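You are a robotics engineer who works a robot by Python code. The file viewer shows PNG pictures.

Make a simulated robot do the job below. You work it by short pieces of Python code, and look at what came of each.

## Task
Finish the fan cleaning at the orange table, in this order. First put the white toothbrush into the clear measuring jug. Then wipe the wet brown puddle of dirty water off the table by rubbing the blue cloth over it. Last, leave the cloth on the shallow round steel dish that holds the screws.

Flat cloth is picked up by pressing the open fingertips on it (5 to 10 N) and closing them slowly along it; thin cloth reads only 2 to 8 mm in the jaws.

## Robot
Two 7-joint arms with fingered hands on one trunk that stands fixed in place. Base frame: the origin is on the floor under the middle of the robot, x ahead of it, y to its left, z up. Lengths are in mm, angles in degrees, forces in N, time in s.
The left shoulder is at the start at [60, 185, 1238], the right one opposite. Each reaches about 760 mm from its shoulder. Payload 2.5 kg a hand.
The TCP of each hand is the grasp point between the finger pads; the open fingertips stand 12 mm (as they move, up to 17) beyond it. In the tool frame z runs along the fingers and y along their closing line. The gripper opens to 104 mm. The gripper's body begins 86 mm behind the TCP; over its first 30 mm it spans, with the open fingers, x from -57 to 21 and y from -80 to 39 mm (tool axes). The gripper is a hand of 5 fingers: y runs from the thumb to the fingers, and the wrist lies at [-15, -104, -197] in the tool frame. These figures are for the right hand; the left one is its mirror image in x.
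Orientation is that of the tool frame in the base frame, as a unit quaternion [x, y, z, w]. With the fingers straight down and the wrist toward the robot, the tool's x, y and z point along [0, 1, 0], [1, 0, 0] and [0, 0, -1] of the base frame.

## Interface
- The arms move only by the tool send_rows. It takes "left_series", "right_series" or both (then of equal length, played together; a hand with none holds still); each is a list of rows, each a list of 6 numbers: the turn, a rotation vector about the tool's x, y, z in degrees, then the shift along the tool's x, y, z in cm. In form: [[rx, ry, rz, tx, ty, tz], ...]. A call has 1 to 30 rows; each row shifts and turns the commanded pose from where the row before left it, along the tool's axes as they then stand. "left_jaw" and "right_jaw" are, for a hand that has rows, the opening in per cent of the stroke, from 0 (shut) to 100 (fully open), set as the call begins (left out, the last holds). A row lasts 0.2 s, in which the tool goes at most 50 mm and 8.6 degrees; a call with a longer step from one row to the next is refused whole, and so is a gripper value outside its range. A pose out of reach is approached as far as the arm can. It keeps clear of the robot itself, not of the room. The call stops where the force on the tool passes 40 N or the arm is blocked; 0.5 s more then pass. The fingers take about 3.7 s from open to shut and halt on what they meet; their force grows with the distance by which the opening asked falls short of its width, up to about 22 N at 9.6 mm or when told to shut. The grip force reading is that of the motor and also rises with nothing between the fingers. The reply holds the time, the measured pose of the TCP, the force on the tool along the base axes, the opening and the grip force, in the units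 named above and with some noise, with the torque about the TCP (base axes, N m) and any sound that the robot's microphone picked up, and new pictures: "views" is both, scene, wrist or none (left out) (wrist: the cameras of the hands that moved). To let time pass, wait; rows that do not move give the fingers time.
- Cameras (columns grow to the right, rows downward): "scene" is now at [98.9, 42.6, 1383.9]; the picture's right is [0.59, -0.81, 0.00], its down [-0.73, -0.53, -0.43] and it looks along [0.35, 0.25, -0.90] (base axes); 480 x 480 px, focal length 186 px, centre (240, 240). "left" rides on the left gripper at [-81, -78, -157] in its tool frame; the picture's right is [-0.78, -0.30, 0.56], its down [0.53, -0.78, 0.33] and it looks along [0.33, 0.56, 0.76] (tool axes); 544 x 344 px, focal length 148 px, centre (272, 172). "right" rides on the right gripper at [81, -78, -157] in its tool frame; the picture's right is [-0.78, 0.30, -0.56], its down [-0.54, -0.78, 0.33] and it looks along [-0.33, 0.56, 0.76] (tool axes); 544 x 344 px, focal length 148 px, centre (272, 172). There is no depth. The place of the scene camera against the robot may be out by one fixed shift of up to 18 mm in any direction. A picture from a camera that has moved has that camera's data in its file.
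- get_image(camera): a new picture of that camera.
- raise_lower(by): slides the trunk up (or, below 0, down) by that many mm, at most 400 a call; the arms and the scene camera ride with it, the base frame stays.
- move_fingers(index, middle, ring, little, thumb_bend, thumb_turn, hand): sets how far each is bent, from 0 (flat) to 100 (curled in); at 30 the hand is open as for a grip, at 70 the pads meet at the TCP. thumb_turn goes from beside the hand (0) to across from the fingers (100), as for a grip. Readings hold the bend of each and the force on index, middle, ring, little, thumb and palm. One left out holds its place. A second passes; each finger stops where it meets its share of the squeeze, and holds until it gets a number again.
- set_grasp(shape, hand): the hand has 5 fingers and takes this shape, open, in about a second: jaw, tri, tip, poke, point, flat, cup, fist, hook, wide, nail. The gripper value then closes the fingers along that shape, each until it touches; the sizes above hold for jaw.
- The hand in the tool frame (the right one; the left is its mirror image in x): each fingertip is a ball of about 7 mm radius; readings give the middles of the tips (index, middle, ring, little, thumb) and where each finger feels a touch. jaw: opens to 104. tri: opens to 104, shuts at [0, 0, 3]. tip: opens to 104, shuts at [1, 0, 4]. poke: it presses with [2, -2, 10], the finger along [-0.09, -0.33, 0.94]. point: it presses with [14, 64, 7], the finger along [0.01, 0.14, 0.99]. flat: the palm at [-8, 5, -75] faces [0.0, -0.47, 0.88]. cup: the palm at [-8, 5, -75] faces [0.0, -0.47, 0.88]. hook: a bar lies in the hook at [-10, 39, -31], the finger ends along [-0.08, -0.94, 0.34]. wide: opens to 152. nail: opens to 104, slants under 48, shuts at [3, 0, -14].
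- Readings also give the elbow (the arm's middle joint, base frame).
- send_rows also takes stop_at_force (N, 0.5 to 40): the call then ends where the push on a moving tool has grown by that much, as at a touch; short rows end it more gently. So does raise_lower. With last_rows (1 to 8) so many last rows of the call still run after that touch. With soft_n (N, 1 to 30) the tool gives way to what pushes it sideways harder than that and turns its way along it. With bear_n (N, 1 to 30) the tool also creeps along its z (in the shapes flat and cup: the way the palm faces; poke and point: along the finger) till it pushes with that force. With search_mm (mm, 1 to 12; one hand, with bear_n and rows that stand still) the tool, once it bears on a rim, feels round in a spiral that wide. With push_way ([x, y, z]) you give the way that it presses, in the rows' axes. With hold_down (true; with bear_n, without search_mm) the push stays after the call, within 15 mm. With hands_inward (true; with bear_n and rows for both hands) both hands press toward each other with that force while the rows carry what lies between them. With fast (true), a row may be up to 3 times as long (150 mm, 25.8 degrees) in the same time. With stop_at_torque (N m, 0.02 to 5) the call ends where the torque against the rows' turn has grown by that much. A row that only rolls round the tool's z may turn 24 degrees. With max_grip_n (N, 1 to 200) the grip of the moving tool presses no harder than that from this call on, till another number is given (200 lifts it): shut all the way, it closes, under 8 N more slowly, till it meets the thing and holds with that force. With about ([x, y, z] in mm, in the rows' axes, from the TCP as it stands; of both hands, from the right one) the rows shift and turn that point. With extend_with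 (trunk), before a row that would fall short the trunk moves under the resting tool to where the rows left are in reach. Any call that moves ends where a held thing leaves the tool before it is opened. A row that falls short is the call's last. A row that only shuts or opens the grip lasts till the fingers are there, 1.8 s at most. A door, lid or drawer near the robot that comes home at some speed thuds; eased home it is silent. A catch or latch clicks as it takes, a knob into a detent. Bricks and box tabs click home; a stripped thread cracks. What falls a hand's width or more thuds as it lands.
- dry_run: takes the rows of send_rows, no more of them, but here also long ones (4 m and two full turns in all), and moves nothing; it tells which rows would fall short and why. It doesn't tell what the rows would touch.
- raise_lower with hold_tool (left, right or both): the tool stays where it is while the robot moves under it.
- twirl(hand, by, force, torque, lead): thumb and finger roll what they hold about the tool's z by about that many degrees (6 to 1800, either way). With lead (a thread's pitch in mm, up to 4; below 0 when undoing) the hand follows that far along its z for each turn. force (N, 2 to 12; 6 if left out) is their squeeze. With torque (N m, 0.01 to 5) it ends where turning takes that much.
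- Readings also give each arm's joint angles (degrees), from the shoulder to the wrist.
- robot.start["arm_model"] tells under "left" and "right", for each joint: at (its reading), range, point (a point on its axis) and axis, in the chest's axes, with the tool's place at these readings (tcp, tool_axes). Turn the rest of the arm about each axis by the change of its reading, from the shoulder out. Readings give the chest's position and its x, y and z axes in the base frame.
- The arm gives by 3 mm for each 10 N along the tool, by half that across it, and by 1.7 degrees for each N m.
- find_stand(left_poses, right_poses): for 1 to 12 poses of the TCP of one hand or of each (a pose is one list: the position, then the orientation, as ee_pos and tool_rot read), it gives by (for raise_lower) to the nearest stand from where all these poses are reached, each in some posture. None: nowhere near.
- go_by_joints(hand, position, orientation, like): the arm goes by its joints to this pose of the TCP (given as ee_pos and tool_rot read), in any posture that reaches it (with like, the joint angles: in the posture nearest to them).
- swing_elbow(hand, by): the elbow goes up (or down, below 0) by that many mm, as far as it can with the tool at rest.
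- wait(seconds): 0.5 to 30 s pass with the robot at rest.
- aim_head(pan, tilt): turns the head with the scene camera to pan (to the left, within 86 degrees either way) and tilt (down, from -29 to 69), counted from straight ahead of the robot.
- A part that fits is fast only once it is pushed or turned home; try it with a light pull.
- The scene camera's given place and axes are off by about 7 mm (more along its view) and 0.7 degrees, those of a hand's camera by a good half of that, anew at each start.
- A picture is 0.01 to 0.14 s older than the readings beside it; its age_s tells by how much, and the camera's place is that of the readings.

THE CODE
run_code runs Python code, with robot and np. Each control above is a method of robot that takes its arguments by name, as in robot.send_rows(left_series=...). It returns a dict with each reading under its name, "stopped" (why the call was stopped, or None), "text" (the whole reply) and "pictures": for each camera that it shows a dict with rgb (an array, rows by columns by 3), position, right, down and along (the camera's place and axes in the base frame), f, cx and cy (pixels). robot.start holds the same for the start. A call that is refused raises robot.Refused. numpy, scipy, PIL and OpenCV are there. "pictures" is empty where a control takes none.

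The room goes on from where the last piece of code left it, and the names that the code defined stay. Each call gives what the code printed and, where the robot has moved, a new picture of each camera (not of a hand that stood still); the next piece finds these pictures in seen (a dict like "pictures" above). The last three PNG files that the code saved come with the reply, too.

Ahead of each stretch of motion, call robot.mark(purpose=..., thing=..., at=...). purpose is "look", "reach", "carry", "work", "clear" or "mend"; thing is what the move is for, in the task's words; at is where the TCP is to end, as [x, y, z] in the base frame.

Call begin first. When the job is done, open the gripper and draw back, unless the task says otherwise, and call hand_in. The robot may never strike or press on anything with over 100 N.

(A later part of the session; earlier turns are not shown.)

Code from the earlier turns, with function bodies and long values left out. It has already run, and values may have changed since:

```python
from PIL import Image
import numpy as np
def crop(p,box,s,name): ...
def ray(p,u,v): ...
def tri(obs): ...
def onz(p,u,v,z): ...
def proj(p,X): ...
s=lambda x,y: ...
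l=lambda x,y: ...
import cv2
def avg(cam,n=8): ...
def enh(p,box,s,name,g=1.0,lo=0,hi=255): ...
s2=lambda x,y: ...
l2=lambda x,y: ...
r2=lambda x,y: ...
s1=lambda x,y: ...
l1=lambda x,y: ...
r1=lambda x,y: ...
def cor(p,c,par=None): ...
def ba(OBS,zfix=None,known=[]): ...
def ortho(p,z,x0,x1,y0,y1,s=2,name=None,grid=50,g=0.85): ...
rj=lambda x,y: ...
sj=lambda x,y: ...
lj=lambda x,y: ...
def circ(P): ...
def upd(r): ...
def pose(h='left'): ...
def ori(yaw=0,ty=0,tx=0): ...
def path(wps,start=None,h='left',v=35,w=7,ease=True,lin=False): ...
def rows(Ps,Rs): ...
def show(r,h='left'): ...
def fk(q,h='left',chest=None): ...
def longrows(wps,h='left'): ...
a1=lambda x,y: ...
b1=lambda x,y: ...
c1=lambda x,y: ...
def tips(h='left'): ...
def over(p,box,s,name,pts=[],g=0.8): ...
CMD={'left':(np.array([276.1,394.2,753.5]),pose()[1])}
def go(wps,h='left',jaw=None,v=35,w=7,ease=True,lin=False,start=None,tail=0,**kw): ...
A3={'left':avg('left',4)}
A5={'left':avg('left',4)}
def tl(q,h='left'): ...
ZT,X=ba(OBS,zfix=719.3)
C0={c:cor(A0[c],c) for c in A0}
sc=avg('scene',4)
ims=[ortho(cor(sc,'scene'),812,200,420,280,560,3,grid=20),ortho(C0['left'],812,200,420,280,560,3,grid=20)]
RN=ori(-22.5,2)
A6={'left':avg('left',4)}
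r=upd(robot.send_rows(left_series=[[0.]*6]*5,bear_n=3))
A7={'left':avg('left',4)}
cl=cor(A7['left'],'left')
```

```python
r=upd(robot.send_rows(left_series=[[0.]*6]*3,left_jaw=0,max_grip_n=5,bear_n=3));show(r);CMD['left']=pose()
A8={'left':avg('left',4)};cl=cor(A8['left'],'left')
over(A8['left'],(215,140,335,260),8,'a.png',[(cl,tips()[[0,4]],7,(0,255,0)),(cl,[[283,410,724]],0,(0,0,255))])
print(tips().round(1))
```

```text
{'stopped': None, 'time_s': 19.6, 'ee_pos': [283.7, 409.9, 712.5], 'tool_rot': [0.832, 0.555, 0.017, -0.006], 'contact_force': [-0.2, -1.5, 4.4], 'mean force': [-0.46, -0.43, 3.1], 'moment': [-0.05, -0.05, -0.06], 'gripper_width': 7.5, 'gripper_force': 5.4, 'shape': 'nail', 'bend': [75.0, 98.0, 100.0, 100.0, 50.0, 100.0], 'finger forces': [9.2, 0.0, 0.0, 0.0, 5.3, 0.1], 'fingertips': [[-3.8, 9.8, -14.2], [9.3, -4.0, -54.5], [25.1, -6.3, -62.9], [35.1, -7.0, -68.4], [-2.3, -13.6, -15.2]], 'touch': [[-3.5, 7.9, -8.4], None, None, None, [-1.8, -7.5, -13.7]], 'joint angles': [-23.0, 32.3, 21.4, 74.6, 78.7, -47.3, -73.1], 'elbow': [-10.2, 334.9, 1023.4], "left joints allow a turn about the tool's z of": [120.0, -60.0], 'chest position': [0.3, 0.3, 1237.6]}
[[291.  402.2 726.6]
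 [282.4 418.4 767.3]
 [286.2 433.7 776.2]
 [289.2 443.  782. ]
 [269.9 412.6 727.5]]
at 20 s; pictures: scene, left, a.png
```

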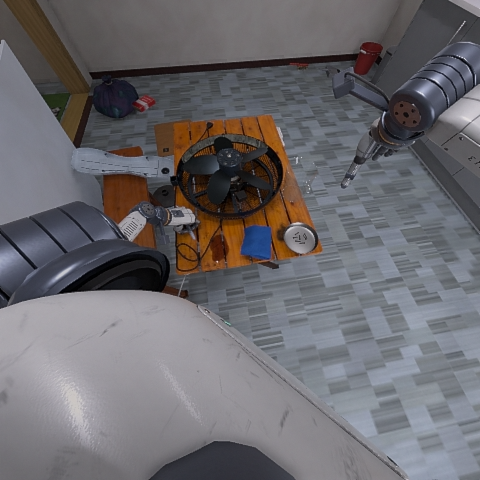

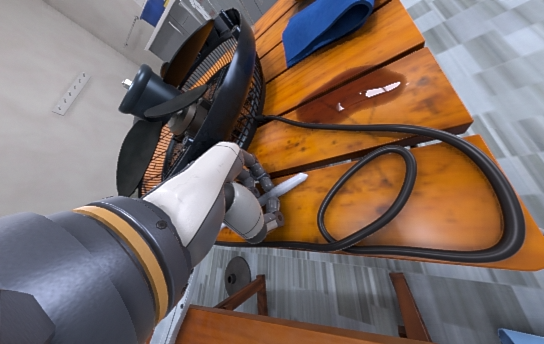

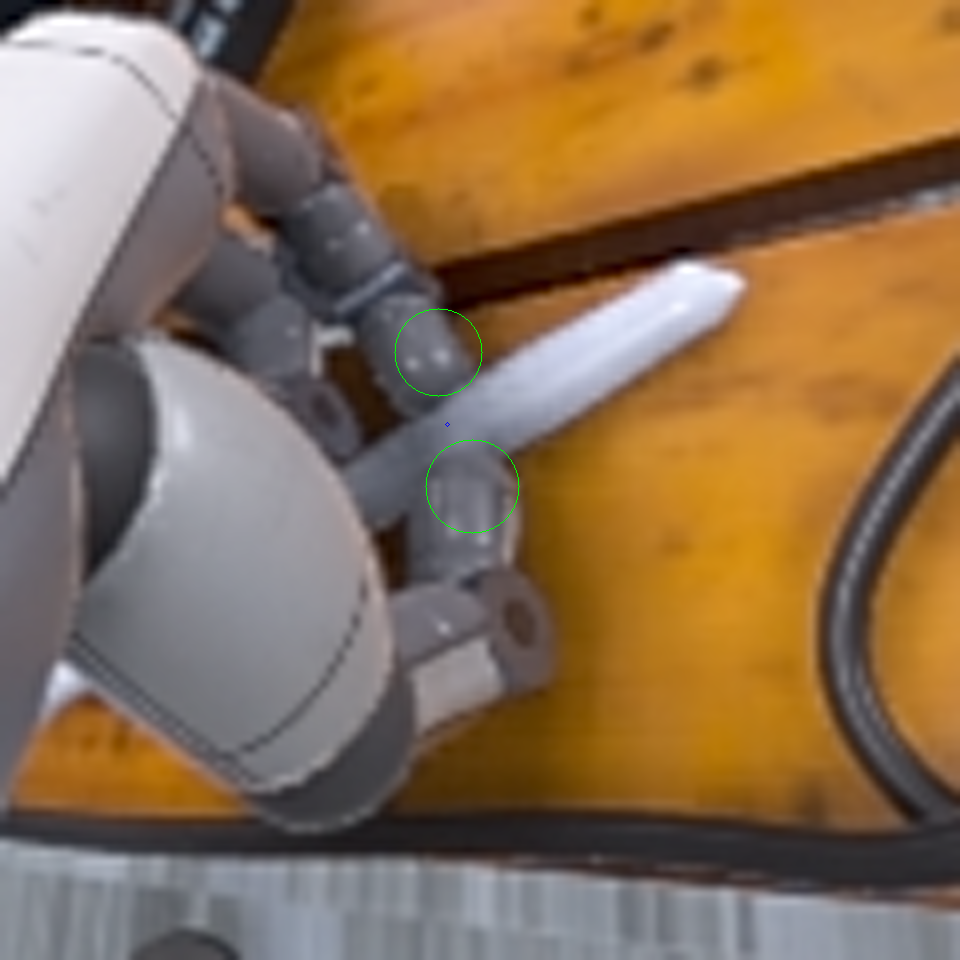

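```python
robot.mark(purpose='carry',thing='white toothbrush',at=[670,180,900])
pg,Rg=pose()
BH=Rg.inv().apply(np.array([333,533,726])-pg);BE=Rg.inv().apply(onz(cl,215+722/8,140+268/8,725)-pg);print(BH,BE)
r=go([(pg+[0,0,42],Rg)],v=8)
A9={'left':avg('left',4)};cl=cor(A9['left'],'left')
over(A9['left'],(205,140,335,260),8,'a.png',[(cl,tips()[[0,4]],7,(0,255,0)),(cl,tl([BH,BE]),0,(0,0,255))])
```

```text
[132.98420247  -1.66553099  -8.87569155] [-49.67601377  -4.03962625 -14.28023375]
{'stopped': None, 'time_s': 21.6, 'ee_pos': [283.6, 411.4, 753.2], 'tool_rot': [0.831, 0.555, 0.016, -0.009], 'contact_force': [0.6, 0.8, 0.3], 'moment': [0.0, -0.01, 0.02], 'gripper_width': 6.0, 'gripper_force': 5.0, 'shape': 'nail', 'bend': [75.0, 100.0, 100.0, 100.0, 50.0, 100.0], 'finger forces': [4.8, 0.1, 0.1, 0.0, 4.8, 0.1], 'fingertips': [[-3.7, 8.8, -13.4], [9.3, -2.7, -57.1], [25.2, -4.5, -64.0], [36.5, -5.7, -68.9], [-2.8, -13.6, -14.2]], 'touch': [[-1.1, 4.0, -7.8], None, None, None, [-0.4, -7.9, -7.9]], 'joint angles': [-28.6, 34.9, 24.7, 85.1, 76.6, -49.7, -63.8], 'elbow': [-27.9, 346.2, 1039.2], "left joints allow a turn about the tool's z of": [140.0, -70.0], 'chest position': [0.5, 0.6, 1237.6]}
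at 22 s; pictures: scene, left, a.png
```

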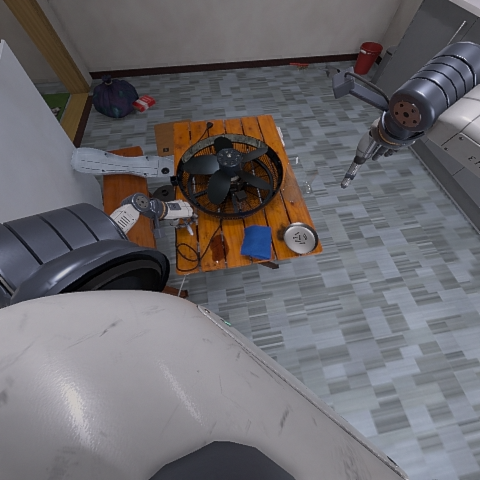

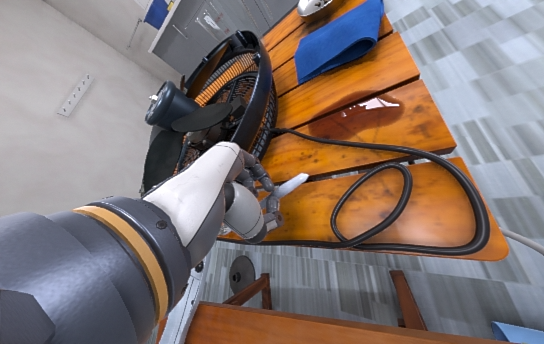

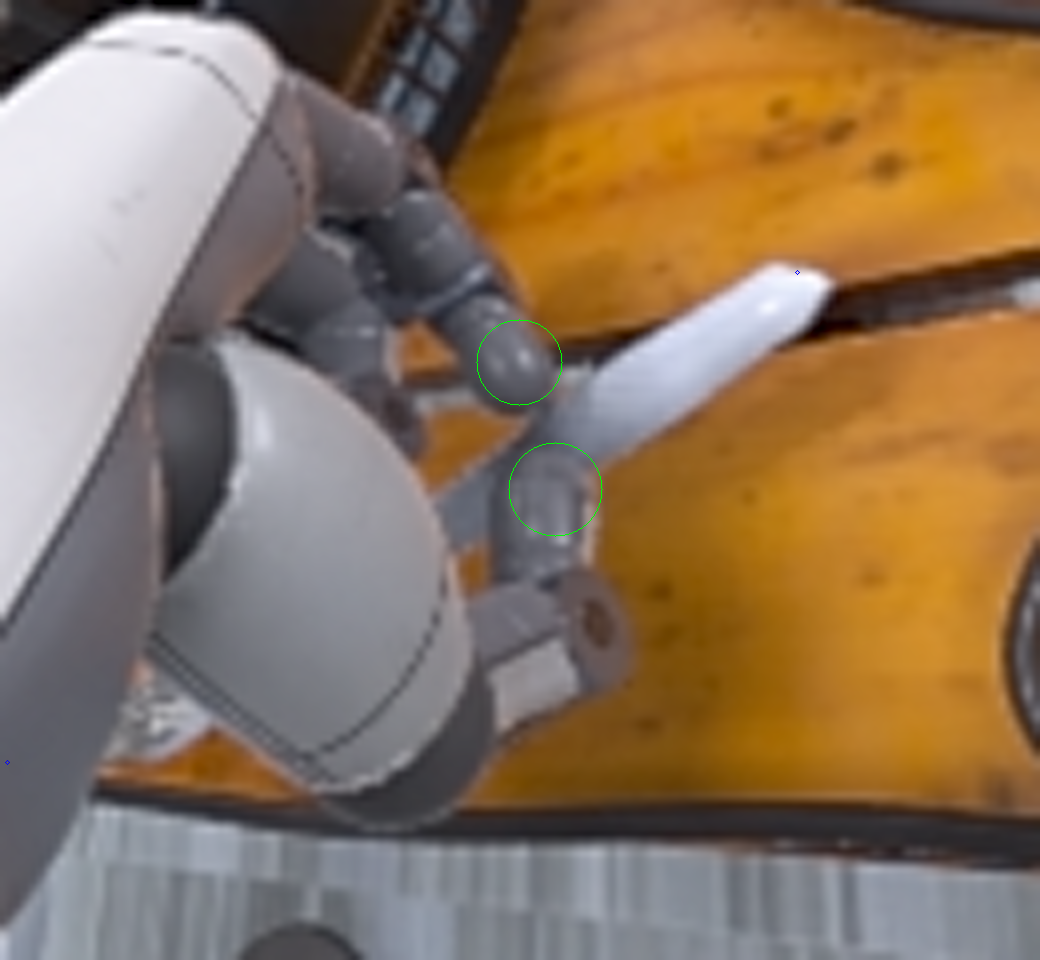

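```python
def ontool(cam,u,v,ax=1,val=-2):
    o,d=ray(cam,u,v);p,R=pose();o=R.inv().apply(o-p);d=R.inv().apply(d);q=o+d*(val-o[ax])/d[ax];return q.round(1),tl(q).round(1)
A10={'left':avg('left',6),'scene':avg('scene',6),'right':avg('right',3)}
for val in (-8,-2,4):
    print(val,'head',ontool(cl,205+105/8,140+755/8,val=val),'end',ontool(cl,205+815/8,140+270/8,val=val))
ims=[]
for q in (A8,A9,A10):
    a=q['left']['rgb'][165:245,210:315];ims.append(cv2.resize(a,None,fx=6,fy=6,interpolation=cv2.INTER_CUBIC))
Image.fromarray((255*(np.vstack(ims)/255)**.8).astype(np.uint8)).save('a.png')
enh(A10['scene'],(150,185,220,255),14,'b.png',0.8)
```

```text
-8 head (array([112.5,  -8. ,  -2.9]), array([319.2, 518.2, 760.2])) end (array([-52.9,  -8. , -19.6]), array([255.6, 365. , 770.8]))
-2 head (array([127.8,  -2. ,   9.9]), array([330.8, 530.5, 748. ])) end (array([-50.9,  -2. ,  -8.2]), array([262.1, 364.9, 759.5]))
4 head (array([143.1,   4. ,  22.7]), array([342.5, 542.7, 735.8])) end (array([-49. ,   4. ,   3.2]), array([268.6, 364.8, 748.2]))
at 22 s; pictures: a.png, b.png
```

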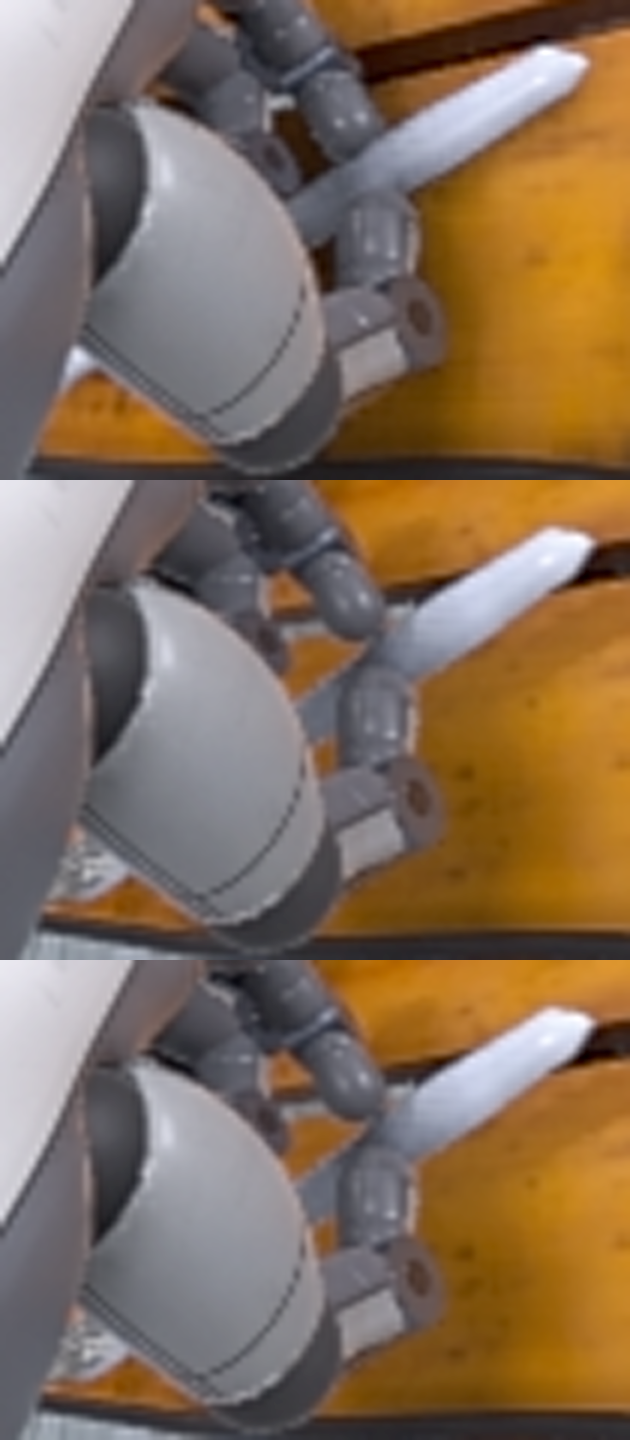

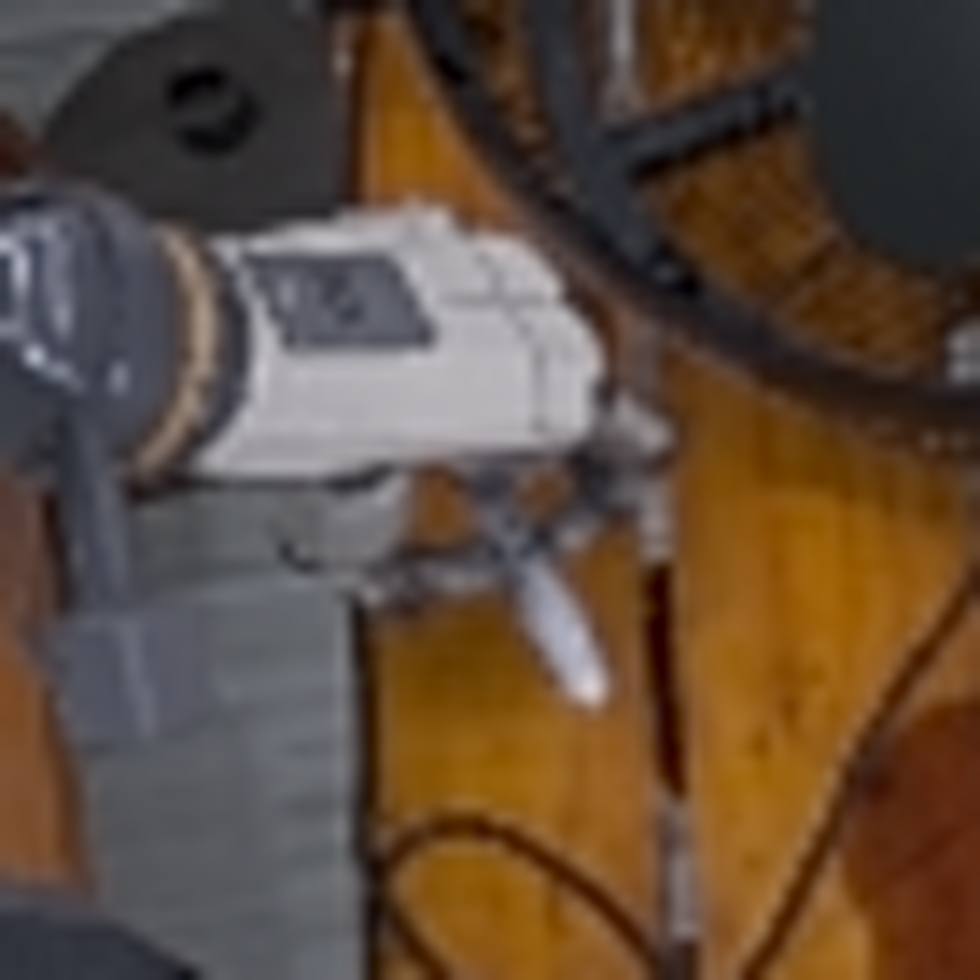

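```python
r=upd(robot.wait(seconds=2));show(r)
A11={'left':avg('left',6)}
def strip(L,box,s,name,cam='left',g=.8,ax=0):
    ims=[cv2.resize(q[cam]['rgb'][box[1]:box[3],box[0]:box[2]],None,fx=s,fy=s,interpolation=cv2.INTER_CUBIC) for q in L]
    Image.fromarray((255*(np.concatenate(ims,ax)/255)**g).astype(np.uint8)).save(name)
strip([A6,A10,A11],(205,168,320,248),6,'a.png')
d=np.abs(A11['left']['rgb'].astype(float)-A10['left']['rgb']).mean(2)[165:245,210:315];print(d.max(),d.mean())
```

```text
{'stopped': None, 'time_s': 23.6, 'ee_pos': [283.6, 411.3, 753.0], 'tool_rot': [0.831, 0.555, 0.016, -0.009], 'contact_force': [-0.2, 1.2, 0.1], 'mean force': [-0.07, -0.08, -0.25], 'moment': [-0.02, 0.02, -0.02], 'gripper_width': 6.0, 'gripper_force': 5.0, 'shape': 'nail', 'bend': [75.0, 100.0, 100.0, 100.0, 50.0, 100.0], 'finger forces': [4.7, 0.1, 0.1, 0.0, 4.8, 0.0], 'fingertips': [[-3.7, 8.8, -13.4], [9.3, -2.7, -57.1], [25.2, -4.5, -64.0], [36.5, -5.7, -68.9], [-2.8, -13.6, -14.2]], 'touch': [[0.4, 4.5, -7.9], None, None, None, [-0.2, -8.1, -8.1]], 'joint angles': [-28.6, 34.9, 24.6, 85.1, 76.6, -49.7, -63.8], 'elbow': [-27.9, 346.2, 1039.2], 'chest position': [0.5, 0.6, 1237.6]}
29.0 0.859642857142857
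at 24 s; pictures: scene, a.png
```

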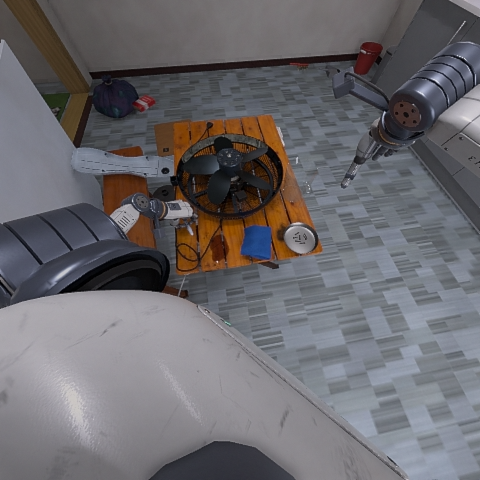

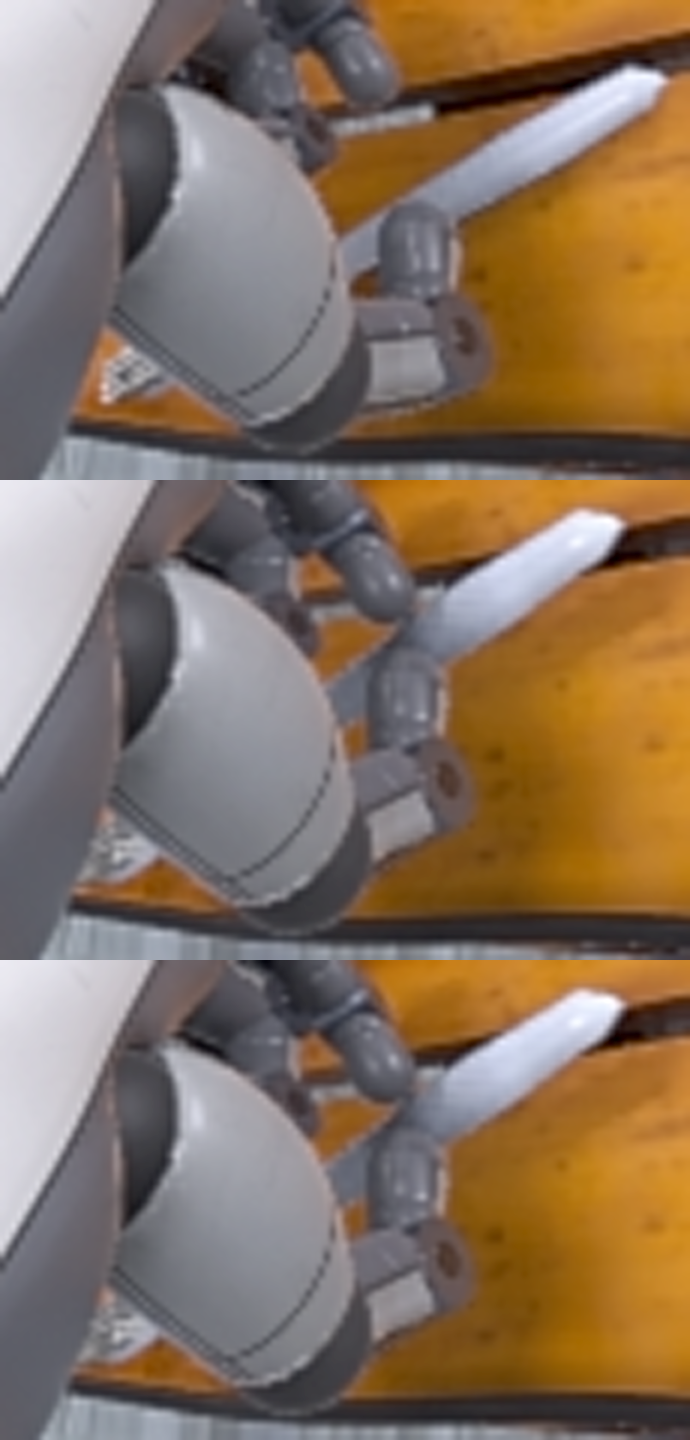

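```python
r=go([([283,405,790],ori(-21,-2)),([290,365,880],ori(-14,-22))],v=14,w=3.5)
A12={'left':avg('left',4),'scene':avg('scene',4)};cl=cor(A12['left'],'left')
strip([A11,A12],(205,160,330,250),6,'a.png')
enh(A12['scene'],(130,165,230,255),10,'b.png',0.8)
```

```text
{'stopped': None, 'time_s': 26.4, 'ee_pos': [291.7, 366.2, 879.8], 'tool_rot': [0.772, 0.606, -0.153, 0.116], 'contact_force': [-0.9, 0.3, 0.6], 'moment': [0.0, 0.01, -0.01], 'gripper_width': 5.8, 'gripper_force': 5.2, 'shape': 'nail', 'bend': [75.0, 100.0, 100.0, 100.0, 50.0, 100.0], 'finger forces': [4.2, 0.0, 0.1, 0.0, 4.6, 0.1], 'fingertips': [[-4.1, 8.2, -13.4], [9.3, -2.7, -57.1], [25.2, -4.5, -64.0], [36.5, -5.7, -68.9], [-2.2, -13.9, -13.5]], 'touch': [[0.4, 3.1, -8.4], None, None, None, [-0.6, -10.2, -7.2]], 'joint angles': [-33.0, 43.3, 36.0, 98.9, 89.5, -69.5, -31.9], 'elbow': [-28.0, 382.6, 1069.1], "left joints allow a turn about the tool's z of": [140.0, -180.0], 'chest position': [0.5, 0.6, 1237.6]}
at 26 s; pictures: scene, left, a.png, b.png
```

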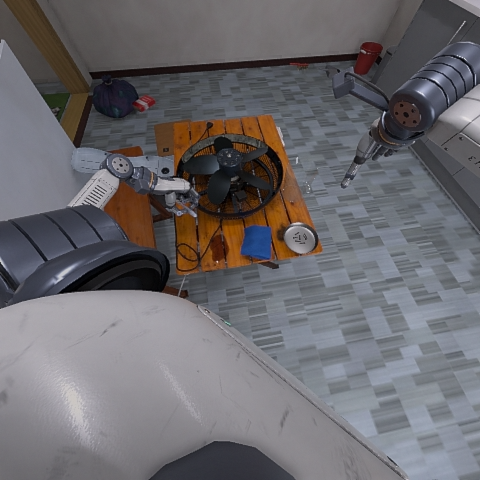

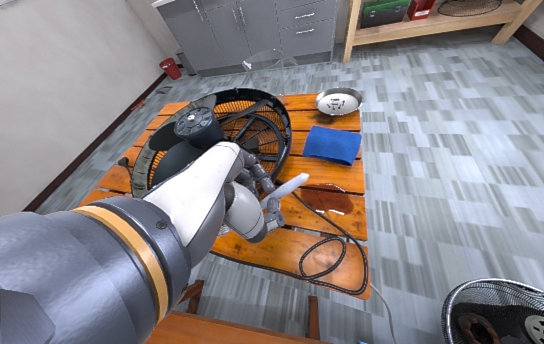

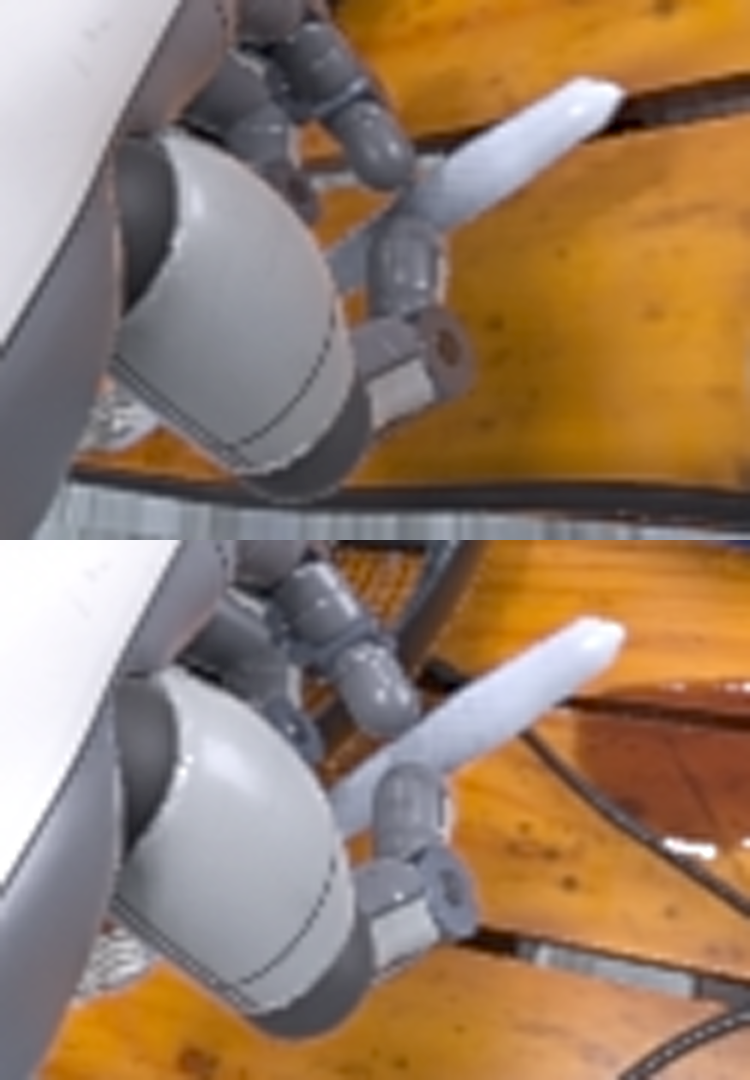

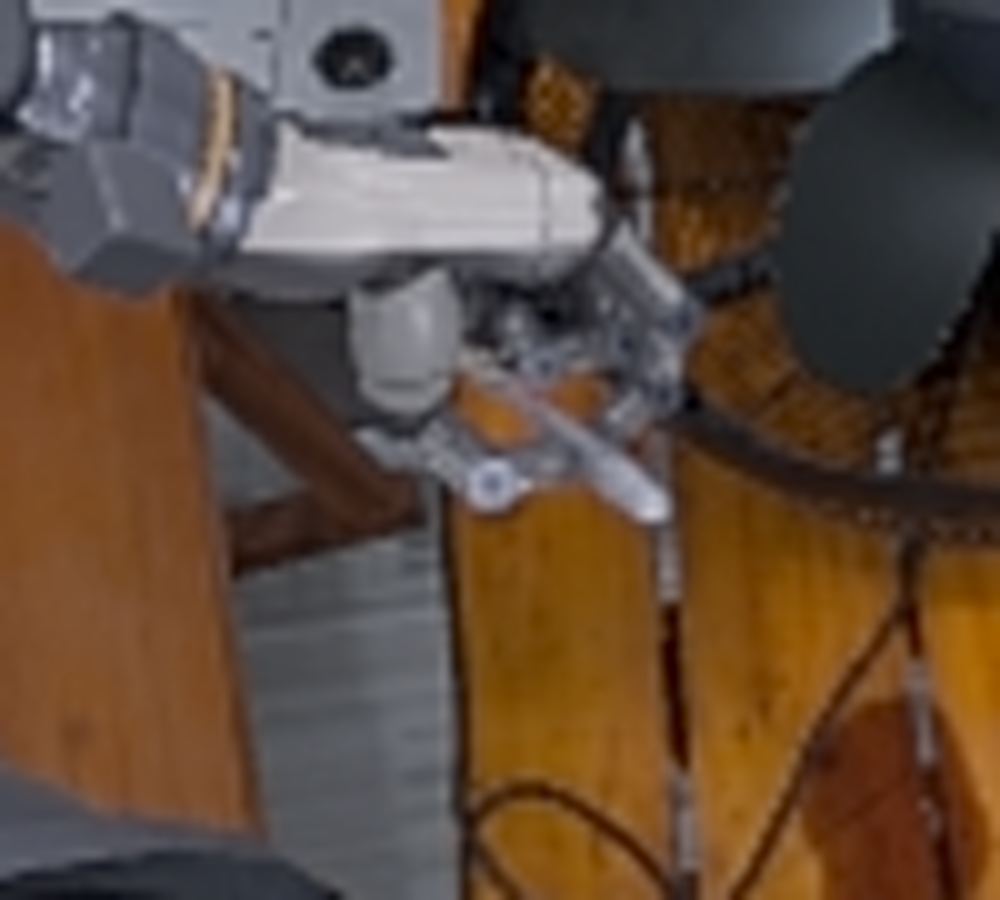

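```python
cs=cor(A12['scene'],'scene')
p,R=pose()
for o in ([(cs,130+462/10,165+358/10),(cl,205+82/6,160+460/6)],[(cs,130+663/10,165+518/10),(cl,205+617/6,160+82/6)]):
    q,e=tri(o);print(q,e,R.inv().apply(q-p).round(1))
BH=np.array([131,-2,11.]);BE=np.array([-51,-2,-9.])
JUG=np.array([688.5,165])
RJ=ori(45,-62)
hd=np.r_[JUG+22*np.array([-.707,.707]),0];pj=hd-RJ.apply(BH);print(pj)
pj[2]=1012
wps=[([385,225,975],ori(10,-42)),([560,155,1018],ori(33,-56)),(pj,RJ)]
Ps,Rs=path(wps,start=CMD['left'],v=28,w=5)
print(len(Ps));print(np.c_[Ps,Ps+Rs.apply(BH),np.linalg.norm((Ps+Rs.apply(BH))[:,:2]-[575,423],axis=1)].round(0))
print(robot.dry_run(left_series=longrows(wps+[(np.r_[pj[:2],892],RJ)]))['text'])
th=np.radians(np.arange(0,360,12))
ring=lambda c,rad,z:np.c_[c[0]+rad*np.cos(th),c[1]+rad*np.sin(th),np.full(len(th),z)]
over(A12['left'],(225,35,315,110),11,'a.png',[(cl,ring(JUG,59.5,863),0,(0,255,0)),(cl,ring(JUG,47.8,722),0,(0,255,0))],g=1)
```

```text
[312.  475.7 828.3] [1.8, 1.8] [122.4  -6.1   5.8]
[277.3 323.4 908. ] [0.7, 0.7] [-52.3  -3.9  -9.1]
[710.98010788 145.34831924 120.83032186]
23
[[ 290.  365.  880.  316.  479.  821.  265.]
 [ 293.  357.  885.  317.  471.  824.  263.]
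 [ 299.  341.  897.  318.  453.  832.  258.]
 [ 309.  318.  912.  322.  428.  842.  253.]
 [ 321.  297.  927.  328.  404.  851.  248.]
 [ 335.  277.  941.  335.  380.  860.  244.]
 [ 349.  258.  953.  344.  358.  867.  240.]
 [ 365.  242.  964.  354.  337.  873.  237.]
 [ 382.  228.  973.  365.  317.  878.  235.]
 [ 400.  215.  982.  379.  300.  883.  231.]
 [ 421.  202.  990.  397.  282.  889.  227.]
 [ 445.  190.  998.  418.  266.  894.  222.]
 [ 470.  179. 1005.  441.  250.  899.  219.]
 [ 497.  169. 1011.  465.  235.  902.  218.]
 [ 523.  162. 1016.  489.  222.  904.  218.]
 [ 550.  156. 1018.  514.  211.  904.  220.]
 [ 576.  153. 1018.  539.  204.  903.  222.]
 [ 602.  151. 1018.  564.  199.  901.  225.]
 [ 628.  149. 1017.  590.  193.  900.  230.]
 [ 655.  147. 1016.  617.  188.  898.  238.]
 [ 682.  146. 1015.  644.  184.  895.  249.]
 [ 702.  145. 1013.  664.  182.  892.  257.]
 [ 711.  145. 1012.  673.  181.  891.  261.]]
every row is in reach
left fingertips at the last pose, as now bent (base frame): [[708.0, 156.0, 900.0], [669.0, 180.0, 909.0], [658.0, 188.0, 898.0], [650.0, 195.0, 890.0], [692.0, 141.0, 899.0]]
at 26 s; pictures: scene, a.png
```

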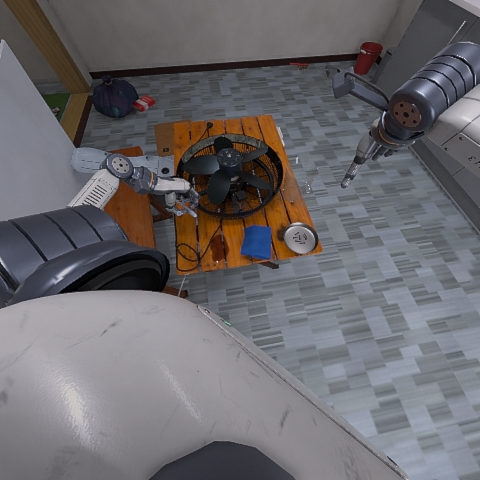

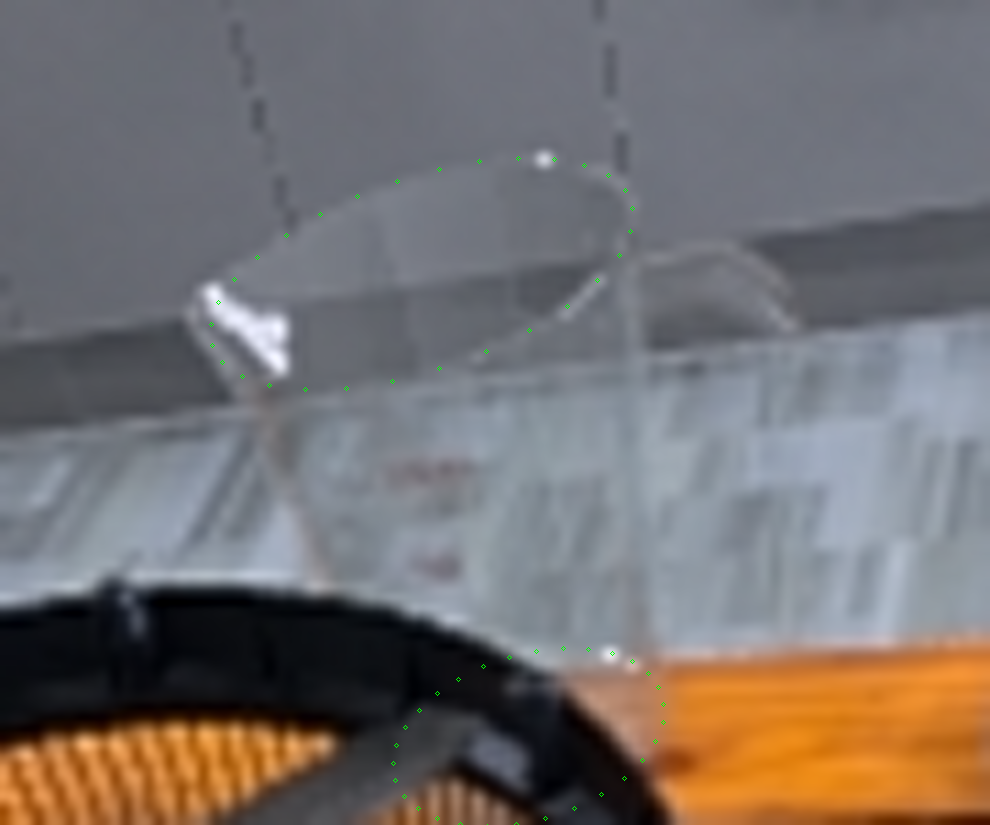

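```python
robot.mark(purpose='carry',thing='white toothbrush',at=[711,145,895])
r=go(wps,v=28,w=5)
A13={c:avg(c,4) for c in ('left','scene','right')};C={c:cor(A13[c],c) for c in A13}
def jugview(A):
    C={c:cor(A[c],c) for c in A}
    for c,box,s,n in (('left',(190,130,340,280),7,'a'),('scene',(235,110,345,220),9,'b'),('right',(110,40,270,200),6,'c')):
        over(A[c],box,s,n+'.png',[(C[c],ring(JUG,59.5,863),0,(0,255,0)),(C[c],tl([BH,BE]),0,(255,0,0))],g=.9)
jugview(A13)
```

```text
{'stopped': None, 'time_s': 31.2, 'ee_pos': [713.4, 146.7, 1007.6], 'tool_rot': [0.325, 0.794, -0.2, 0.472], 'contact_force': [-0.1, -0.5, 0.0], 'moment': [0.0, 0.01, -0.02], 'gripper_width': 5.0, 'gripper_force': 5.5, 'shape': 'nail', 'bend': [75.0, 100.0, 100.0, 100.0, 50.0, 100.0], 'finger forces': [4.1, 0.0, 0.0, 0.0, 4.3, 0.0], 'fingertips': [[-4.2, 8.4, -13.2], [9.3, -2.7, -57.1], [25.2, -4.5, -64.0], [36.5, -5.7, -68.9], [-2.1, -13.0, -15.0]], 'touch': [[0.1, 3.2, -7.6], None, None, None, [0.2, -7.5, -6.9]], 'joint angles': [43.3, 12.4, -18.3, 61.4, 12.9, -33.8, 81.8], 'elbow': [257.2, 235.7, 1058.0], "left joints allow a turn about the tool's z of": [60.0, -70.0], 'chest position': [0.6, 0.6, 1237.7]}
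at 31 s; pictures: scene, left, a.png, b.png, c.png
```

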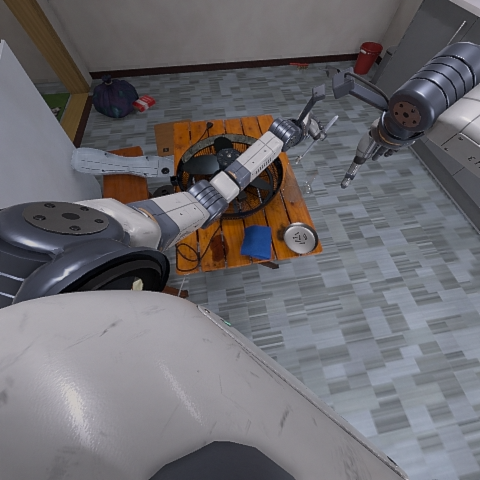

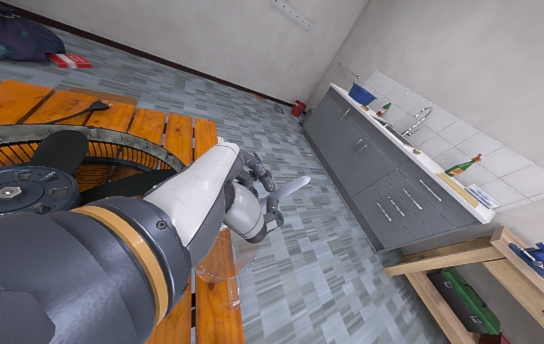

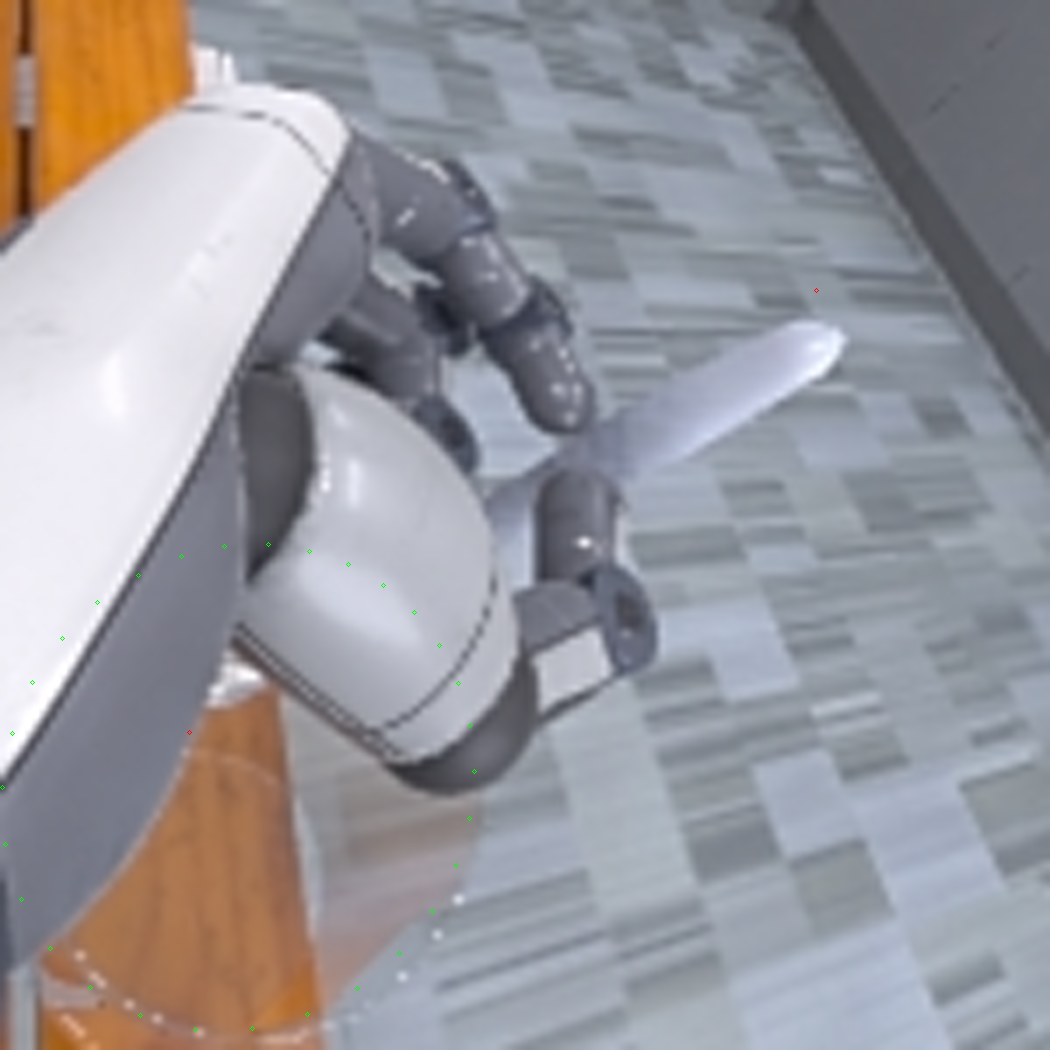

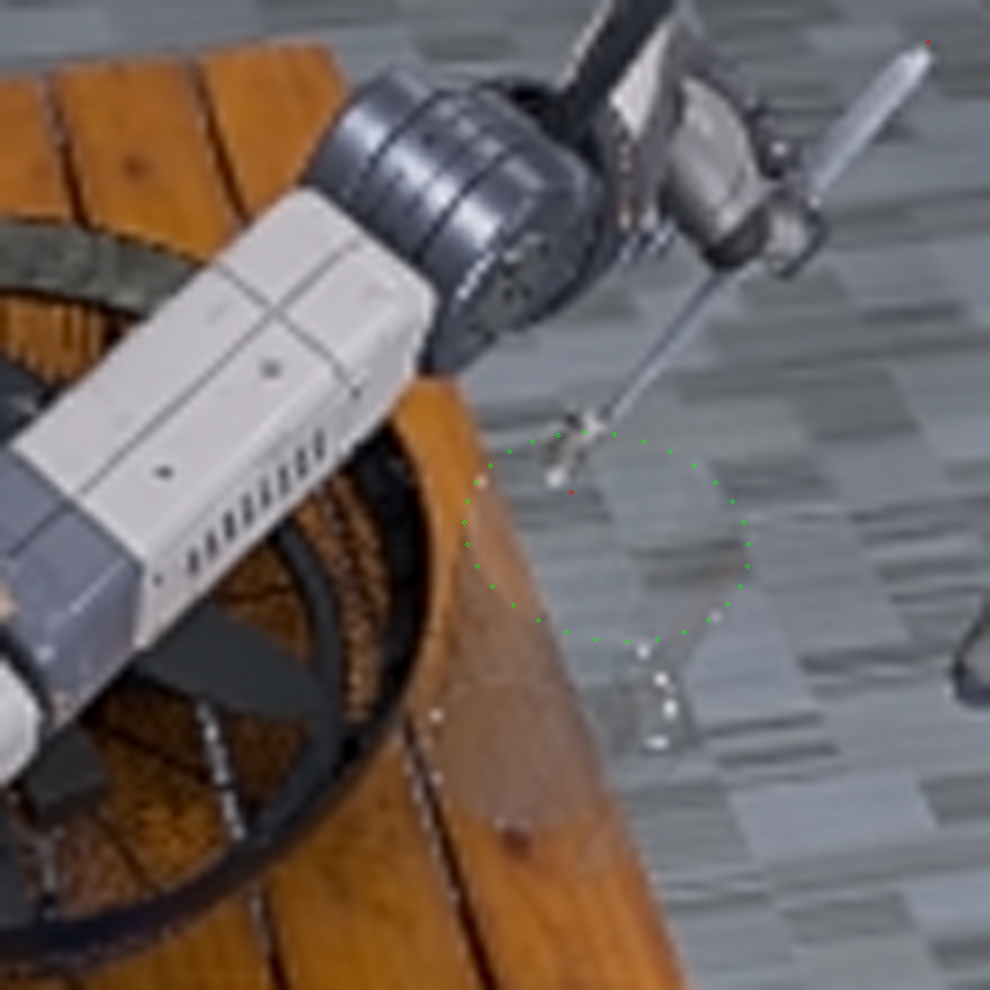

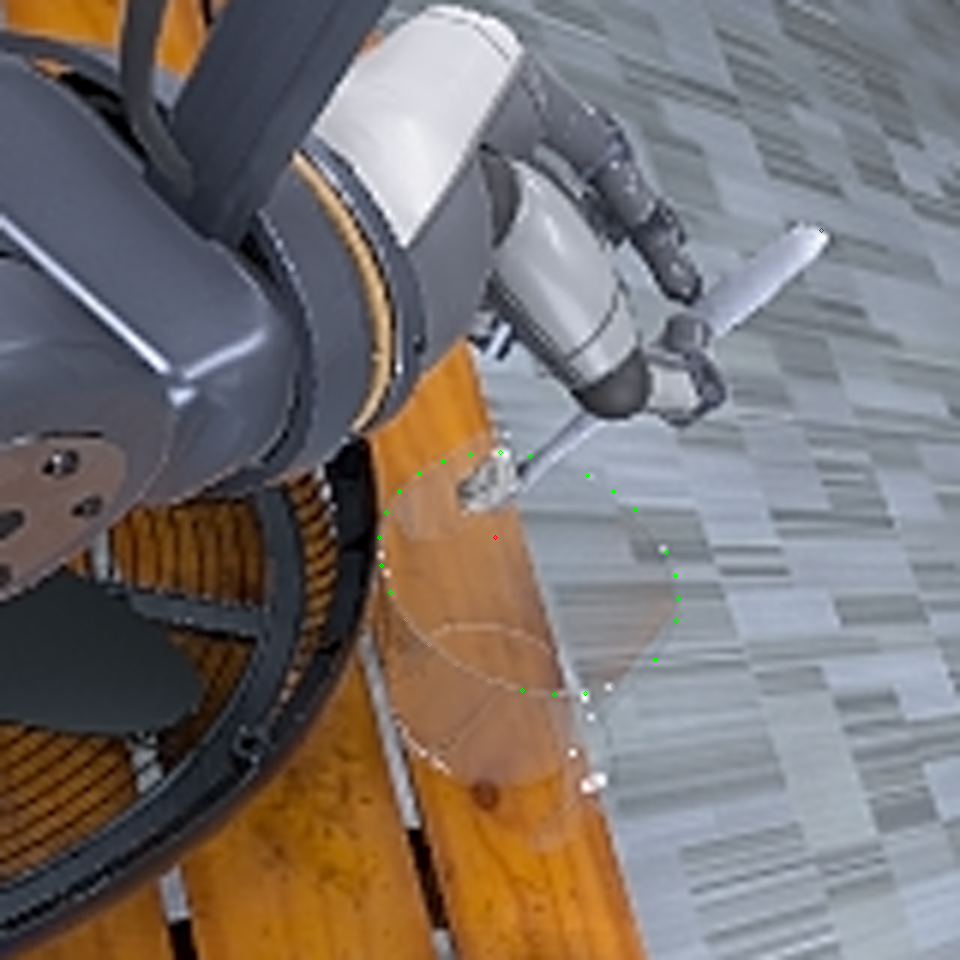

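```python
p,R=pose()
q,e=tri([(C['scene'],235+553/9,110+485/9),(C['right'],110+463/6,40+510/6)]);print(q,e,R.inv().apply(q-p).round(1))
q2,e=tri([(C['scene'],235+926/9,110+46/9),(C['right'],110+822/6,40+229/6),(C['left'],190+840/7,130+330/7)]);print(q2,e,R.inv().apply(q2-p).round(1),np.linalg.norm(q-q2))
o,d=ray(C['right'],110+463/6,40+510/6)
for t in range(400,450,8): 
    x=o+d*t;print(x.round(0),np.linalg.norm(x-q2).round(0),((proj(C['scene'],x)-[235,110])*9).round(),((proj(C['left'],x)-[190,130])*7).round())
print(CMD['left'][0],np.degrees((R.inv()*CMD['left'][1]).as_rotvec()))
```

```text
[678.3 193.9 883.2] [3.2, 3.2] [137.   10.    7.7]
[ 706.1  131.6 1066.4] [1.2, 1.9, 0.8] [-54.2 -16.5 -22.9] 195.49007647448508
[664. 191. 906.] 176.0 [552. 459.] [140. 715.]
[668. 193. 899.] 182.0 [549. 464.] [142. 705.]
[673. 195. 893.] 188.0 [545. 469.] [145. 695.]
[677. 196. 886.] 194.0 [542. 474.] [147. 686.]
[681. 198. 880.] 200.0 [538. 479.] [149. 677.]
[685. 200. 873.] 206.0 [535. 483.] [151. 669.]
[690. 202. 867.] 213.0 [532. 488.] [153. 661.]
[ 710.98010788  145.34831924 1012.        ] [-0.19581201 -0.28403412  0.59784287]
at 31 s; pictures: none, as the robot has not moved
```

```python
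BH=R.inv().apply(np.array([672,192,892])-p);BE=R.inv().apply(q2-p)
r=go([([714,133,975],RJ),([714,133,903],RJ)],v=18)
A14={c:avg(c,3) for c in ('left','scene','right')};jugview(A14);print(tl(BH),tips().round(0))
```

```text
{'stopped': None, 'time_s': 33.3, 'ee_pos': [714.1, 133.5, 899.0], 'tool_rot': [0.325, 0.795, -0.198, 0.473], 'contact_force': [0.1, 0.0, -0.1], 'moment': [-0.01, 0.01, -0.02], 'gripper_width': 5.8, 'gripper_force': 4.6, 'shape': 'nail', 'bend': [75.0, 100.0, 100.0, 100.0, 50.0, 100.0], 'finger forces': [5.1, 0.0, 0.0, 0.0, 5.1, 0.1], 'fingertips': [[-3.3, 9.3, -13.9], [9.3, -2.7, -57.1], [25.2, -4.5, -64.0], [36.5, -5.7, -68.9], [-3.7, -12.7, -13.9]], 'touch': [[-2.0, 2.6, -7.8], None, None, None, [0.0, -9.2, -7.1]], 'joint angles': [46.3, 5.6, -20.2, 30.6, 11.9, -7.7, 79.8], 'elbow': [267.5, 203.0, 1062.9], "left joints allow a turn about the tool's z of": [10.0, -40.0], 'chest position': [0.6, 0.6, 1237.7]}
[672.79129199 179.01673235 783.45248718] [[713. 148. 908.]
 [673. 170. 918.]
 [662. 178. 907.]
 [655. 184. 900.]
 [698. 132. 909.]]
at 33 s; pictures: scene, left, a.png, b.png, c.png
```

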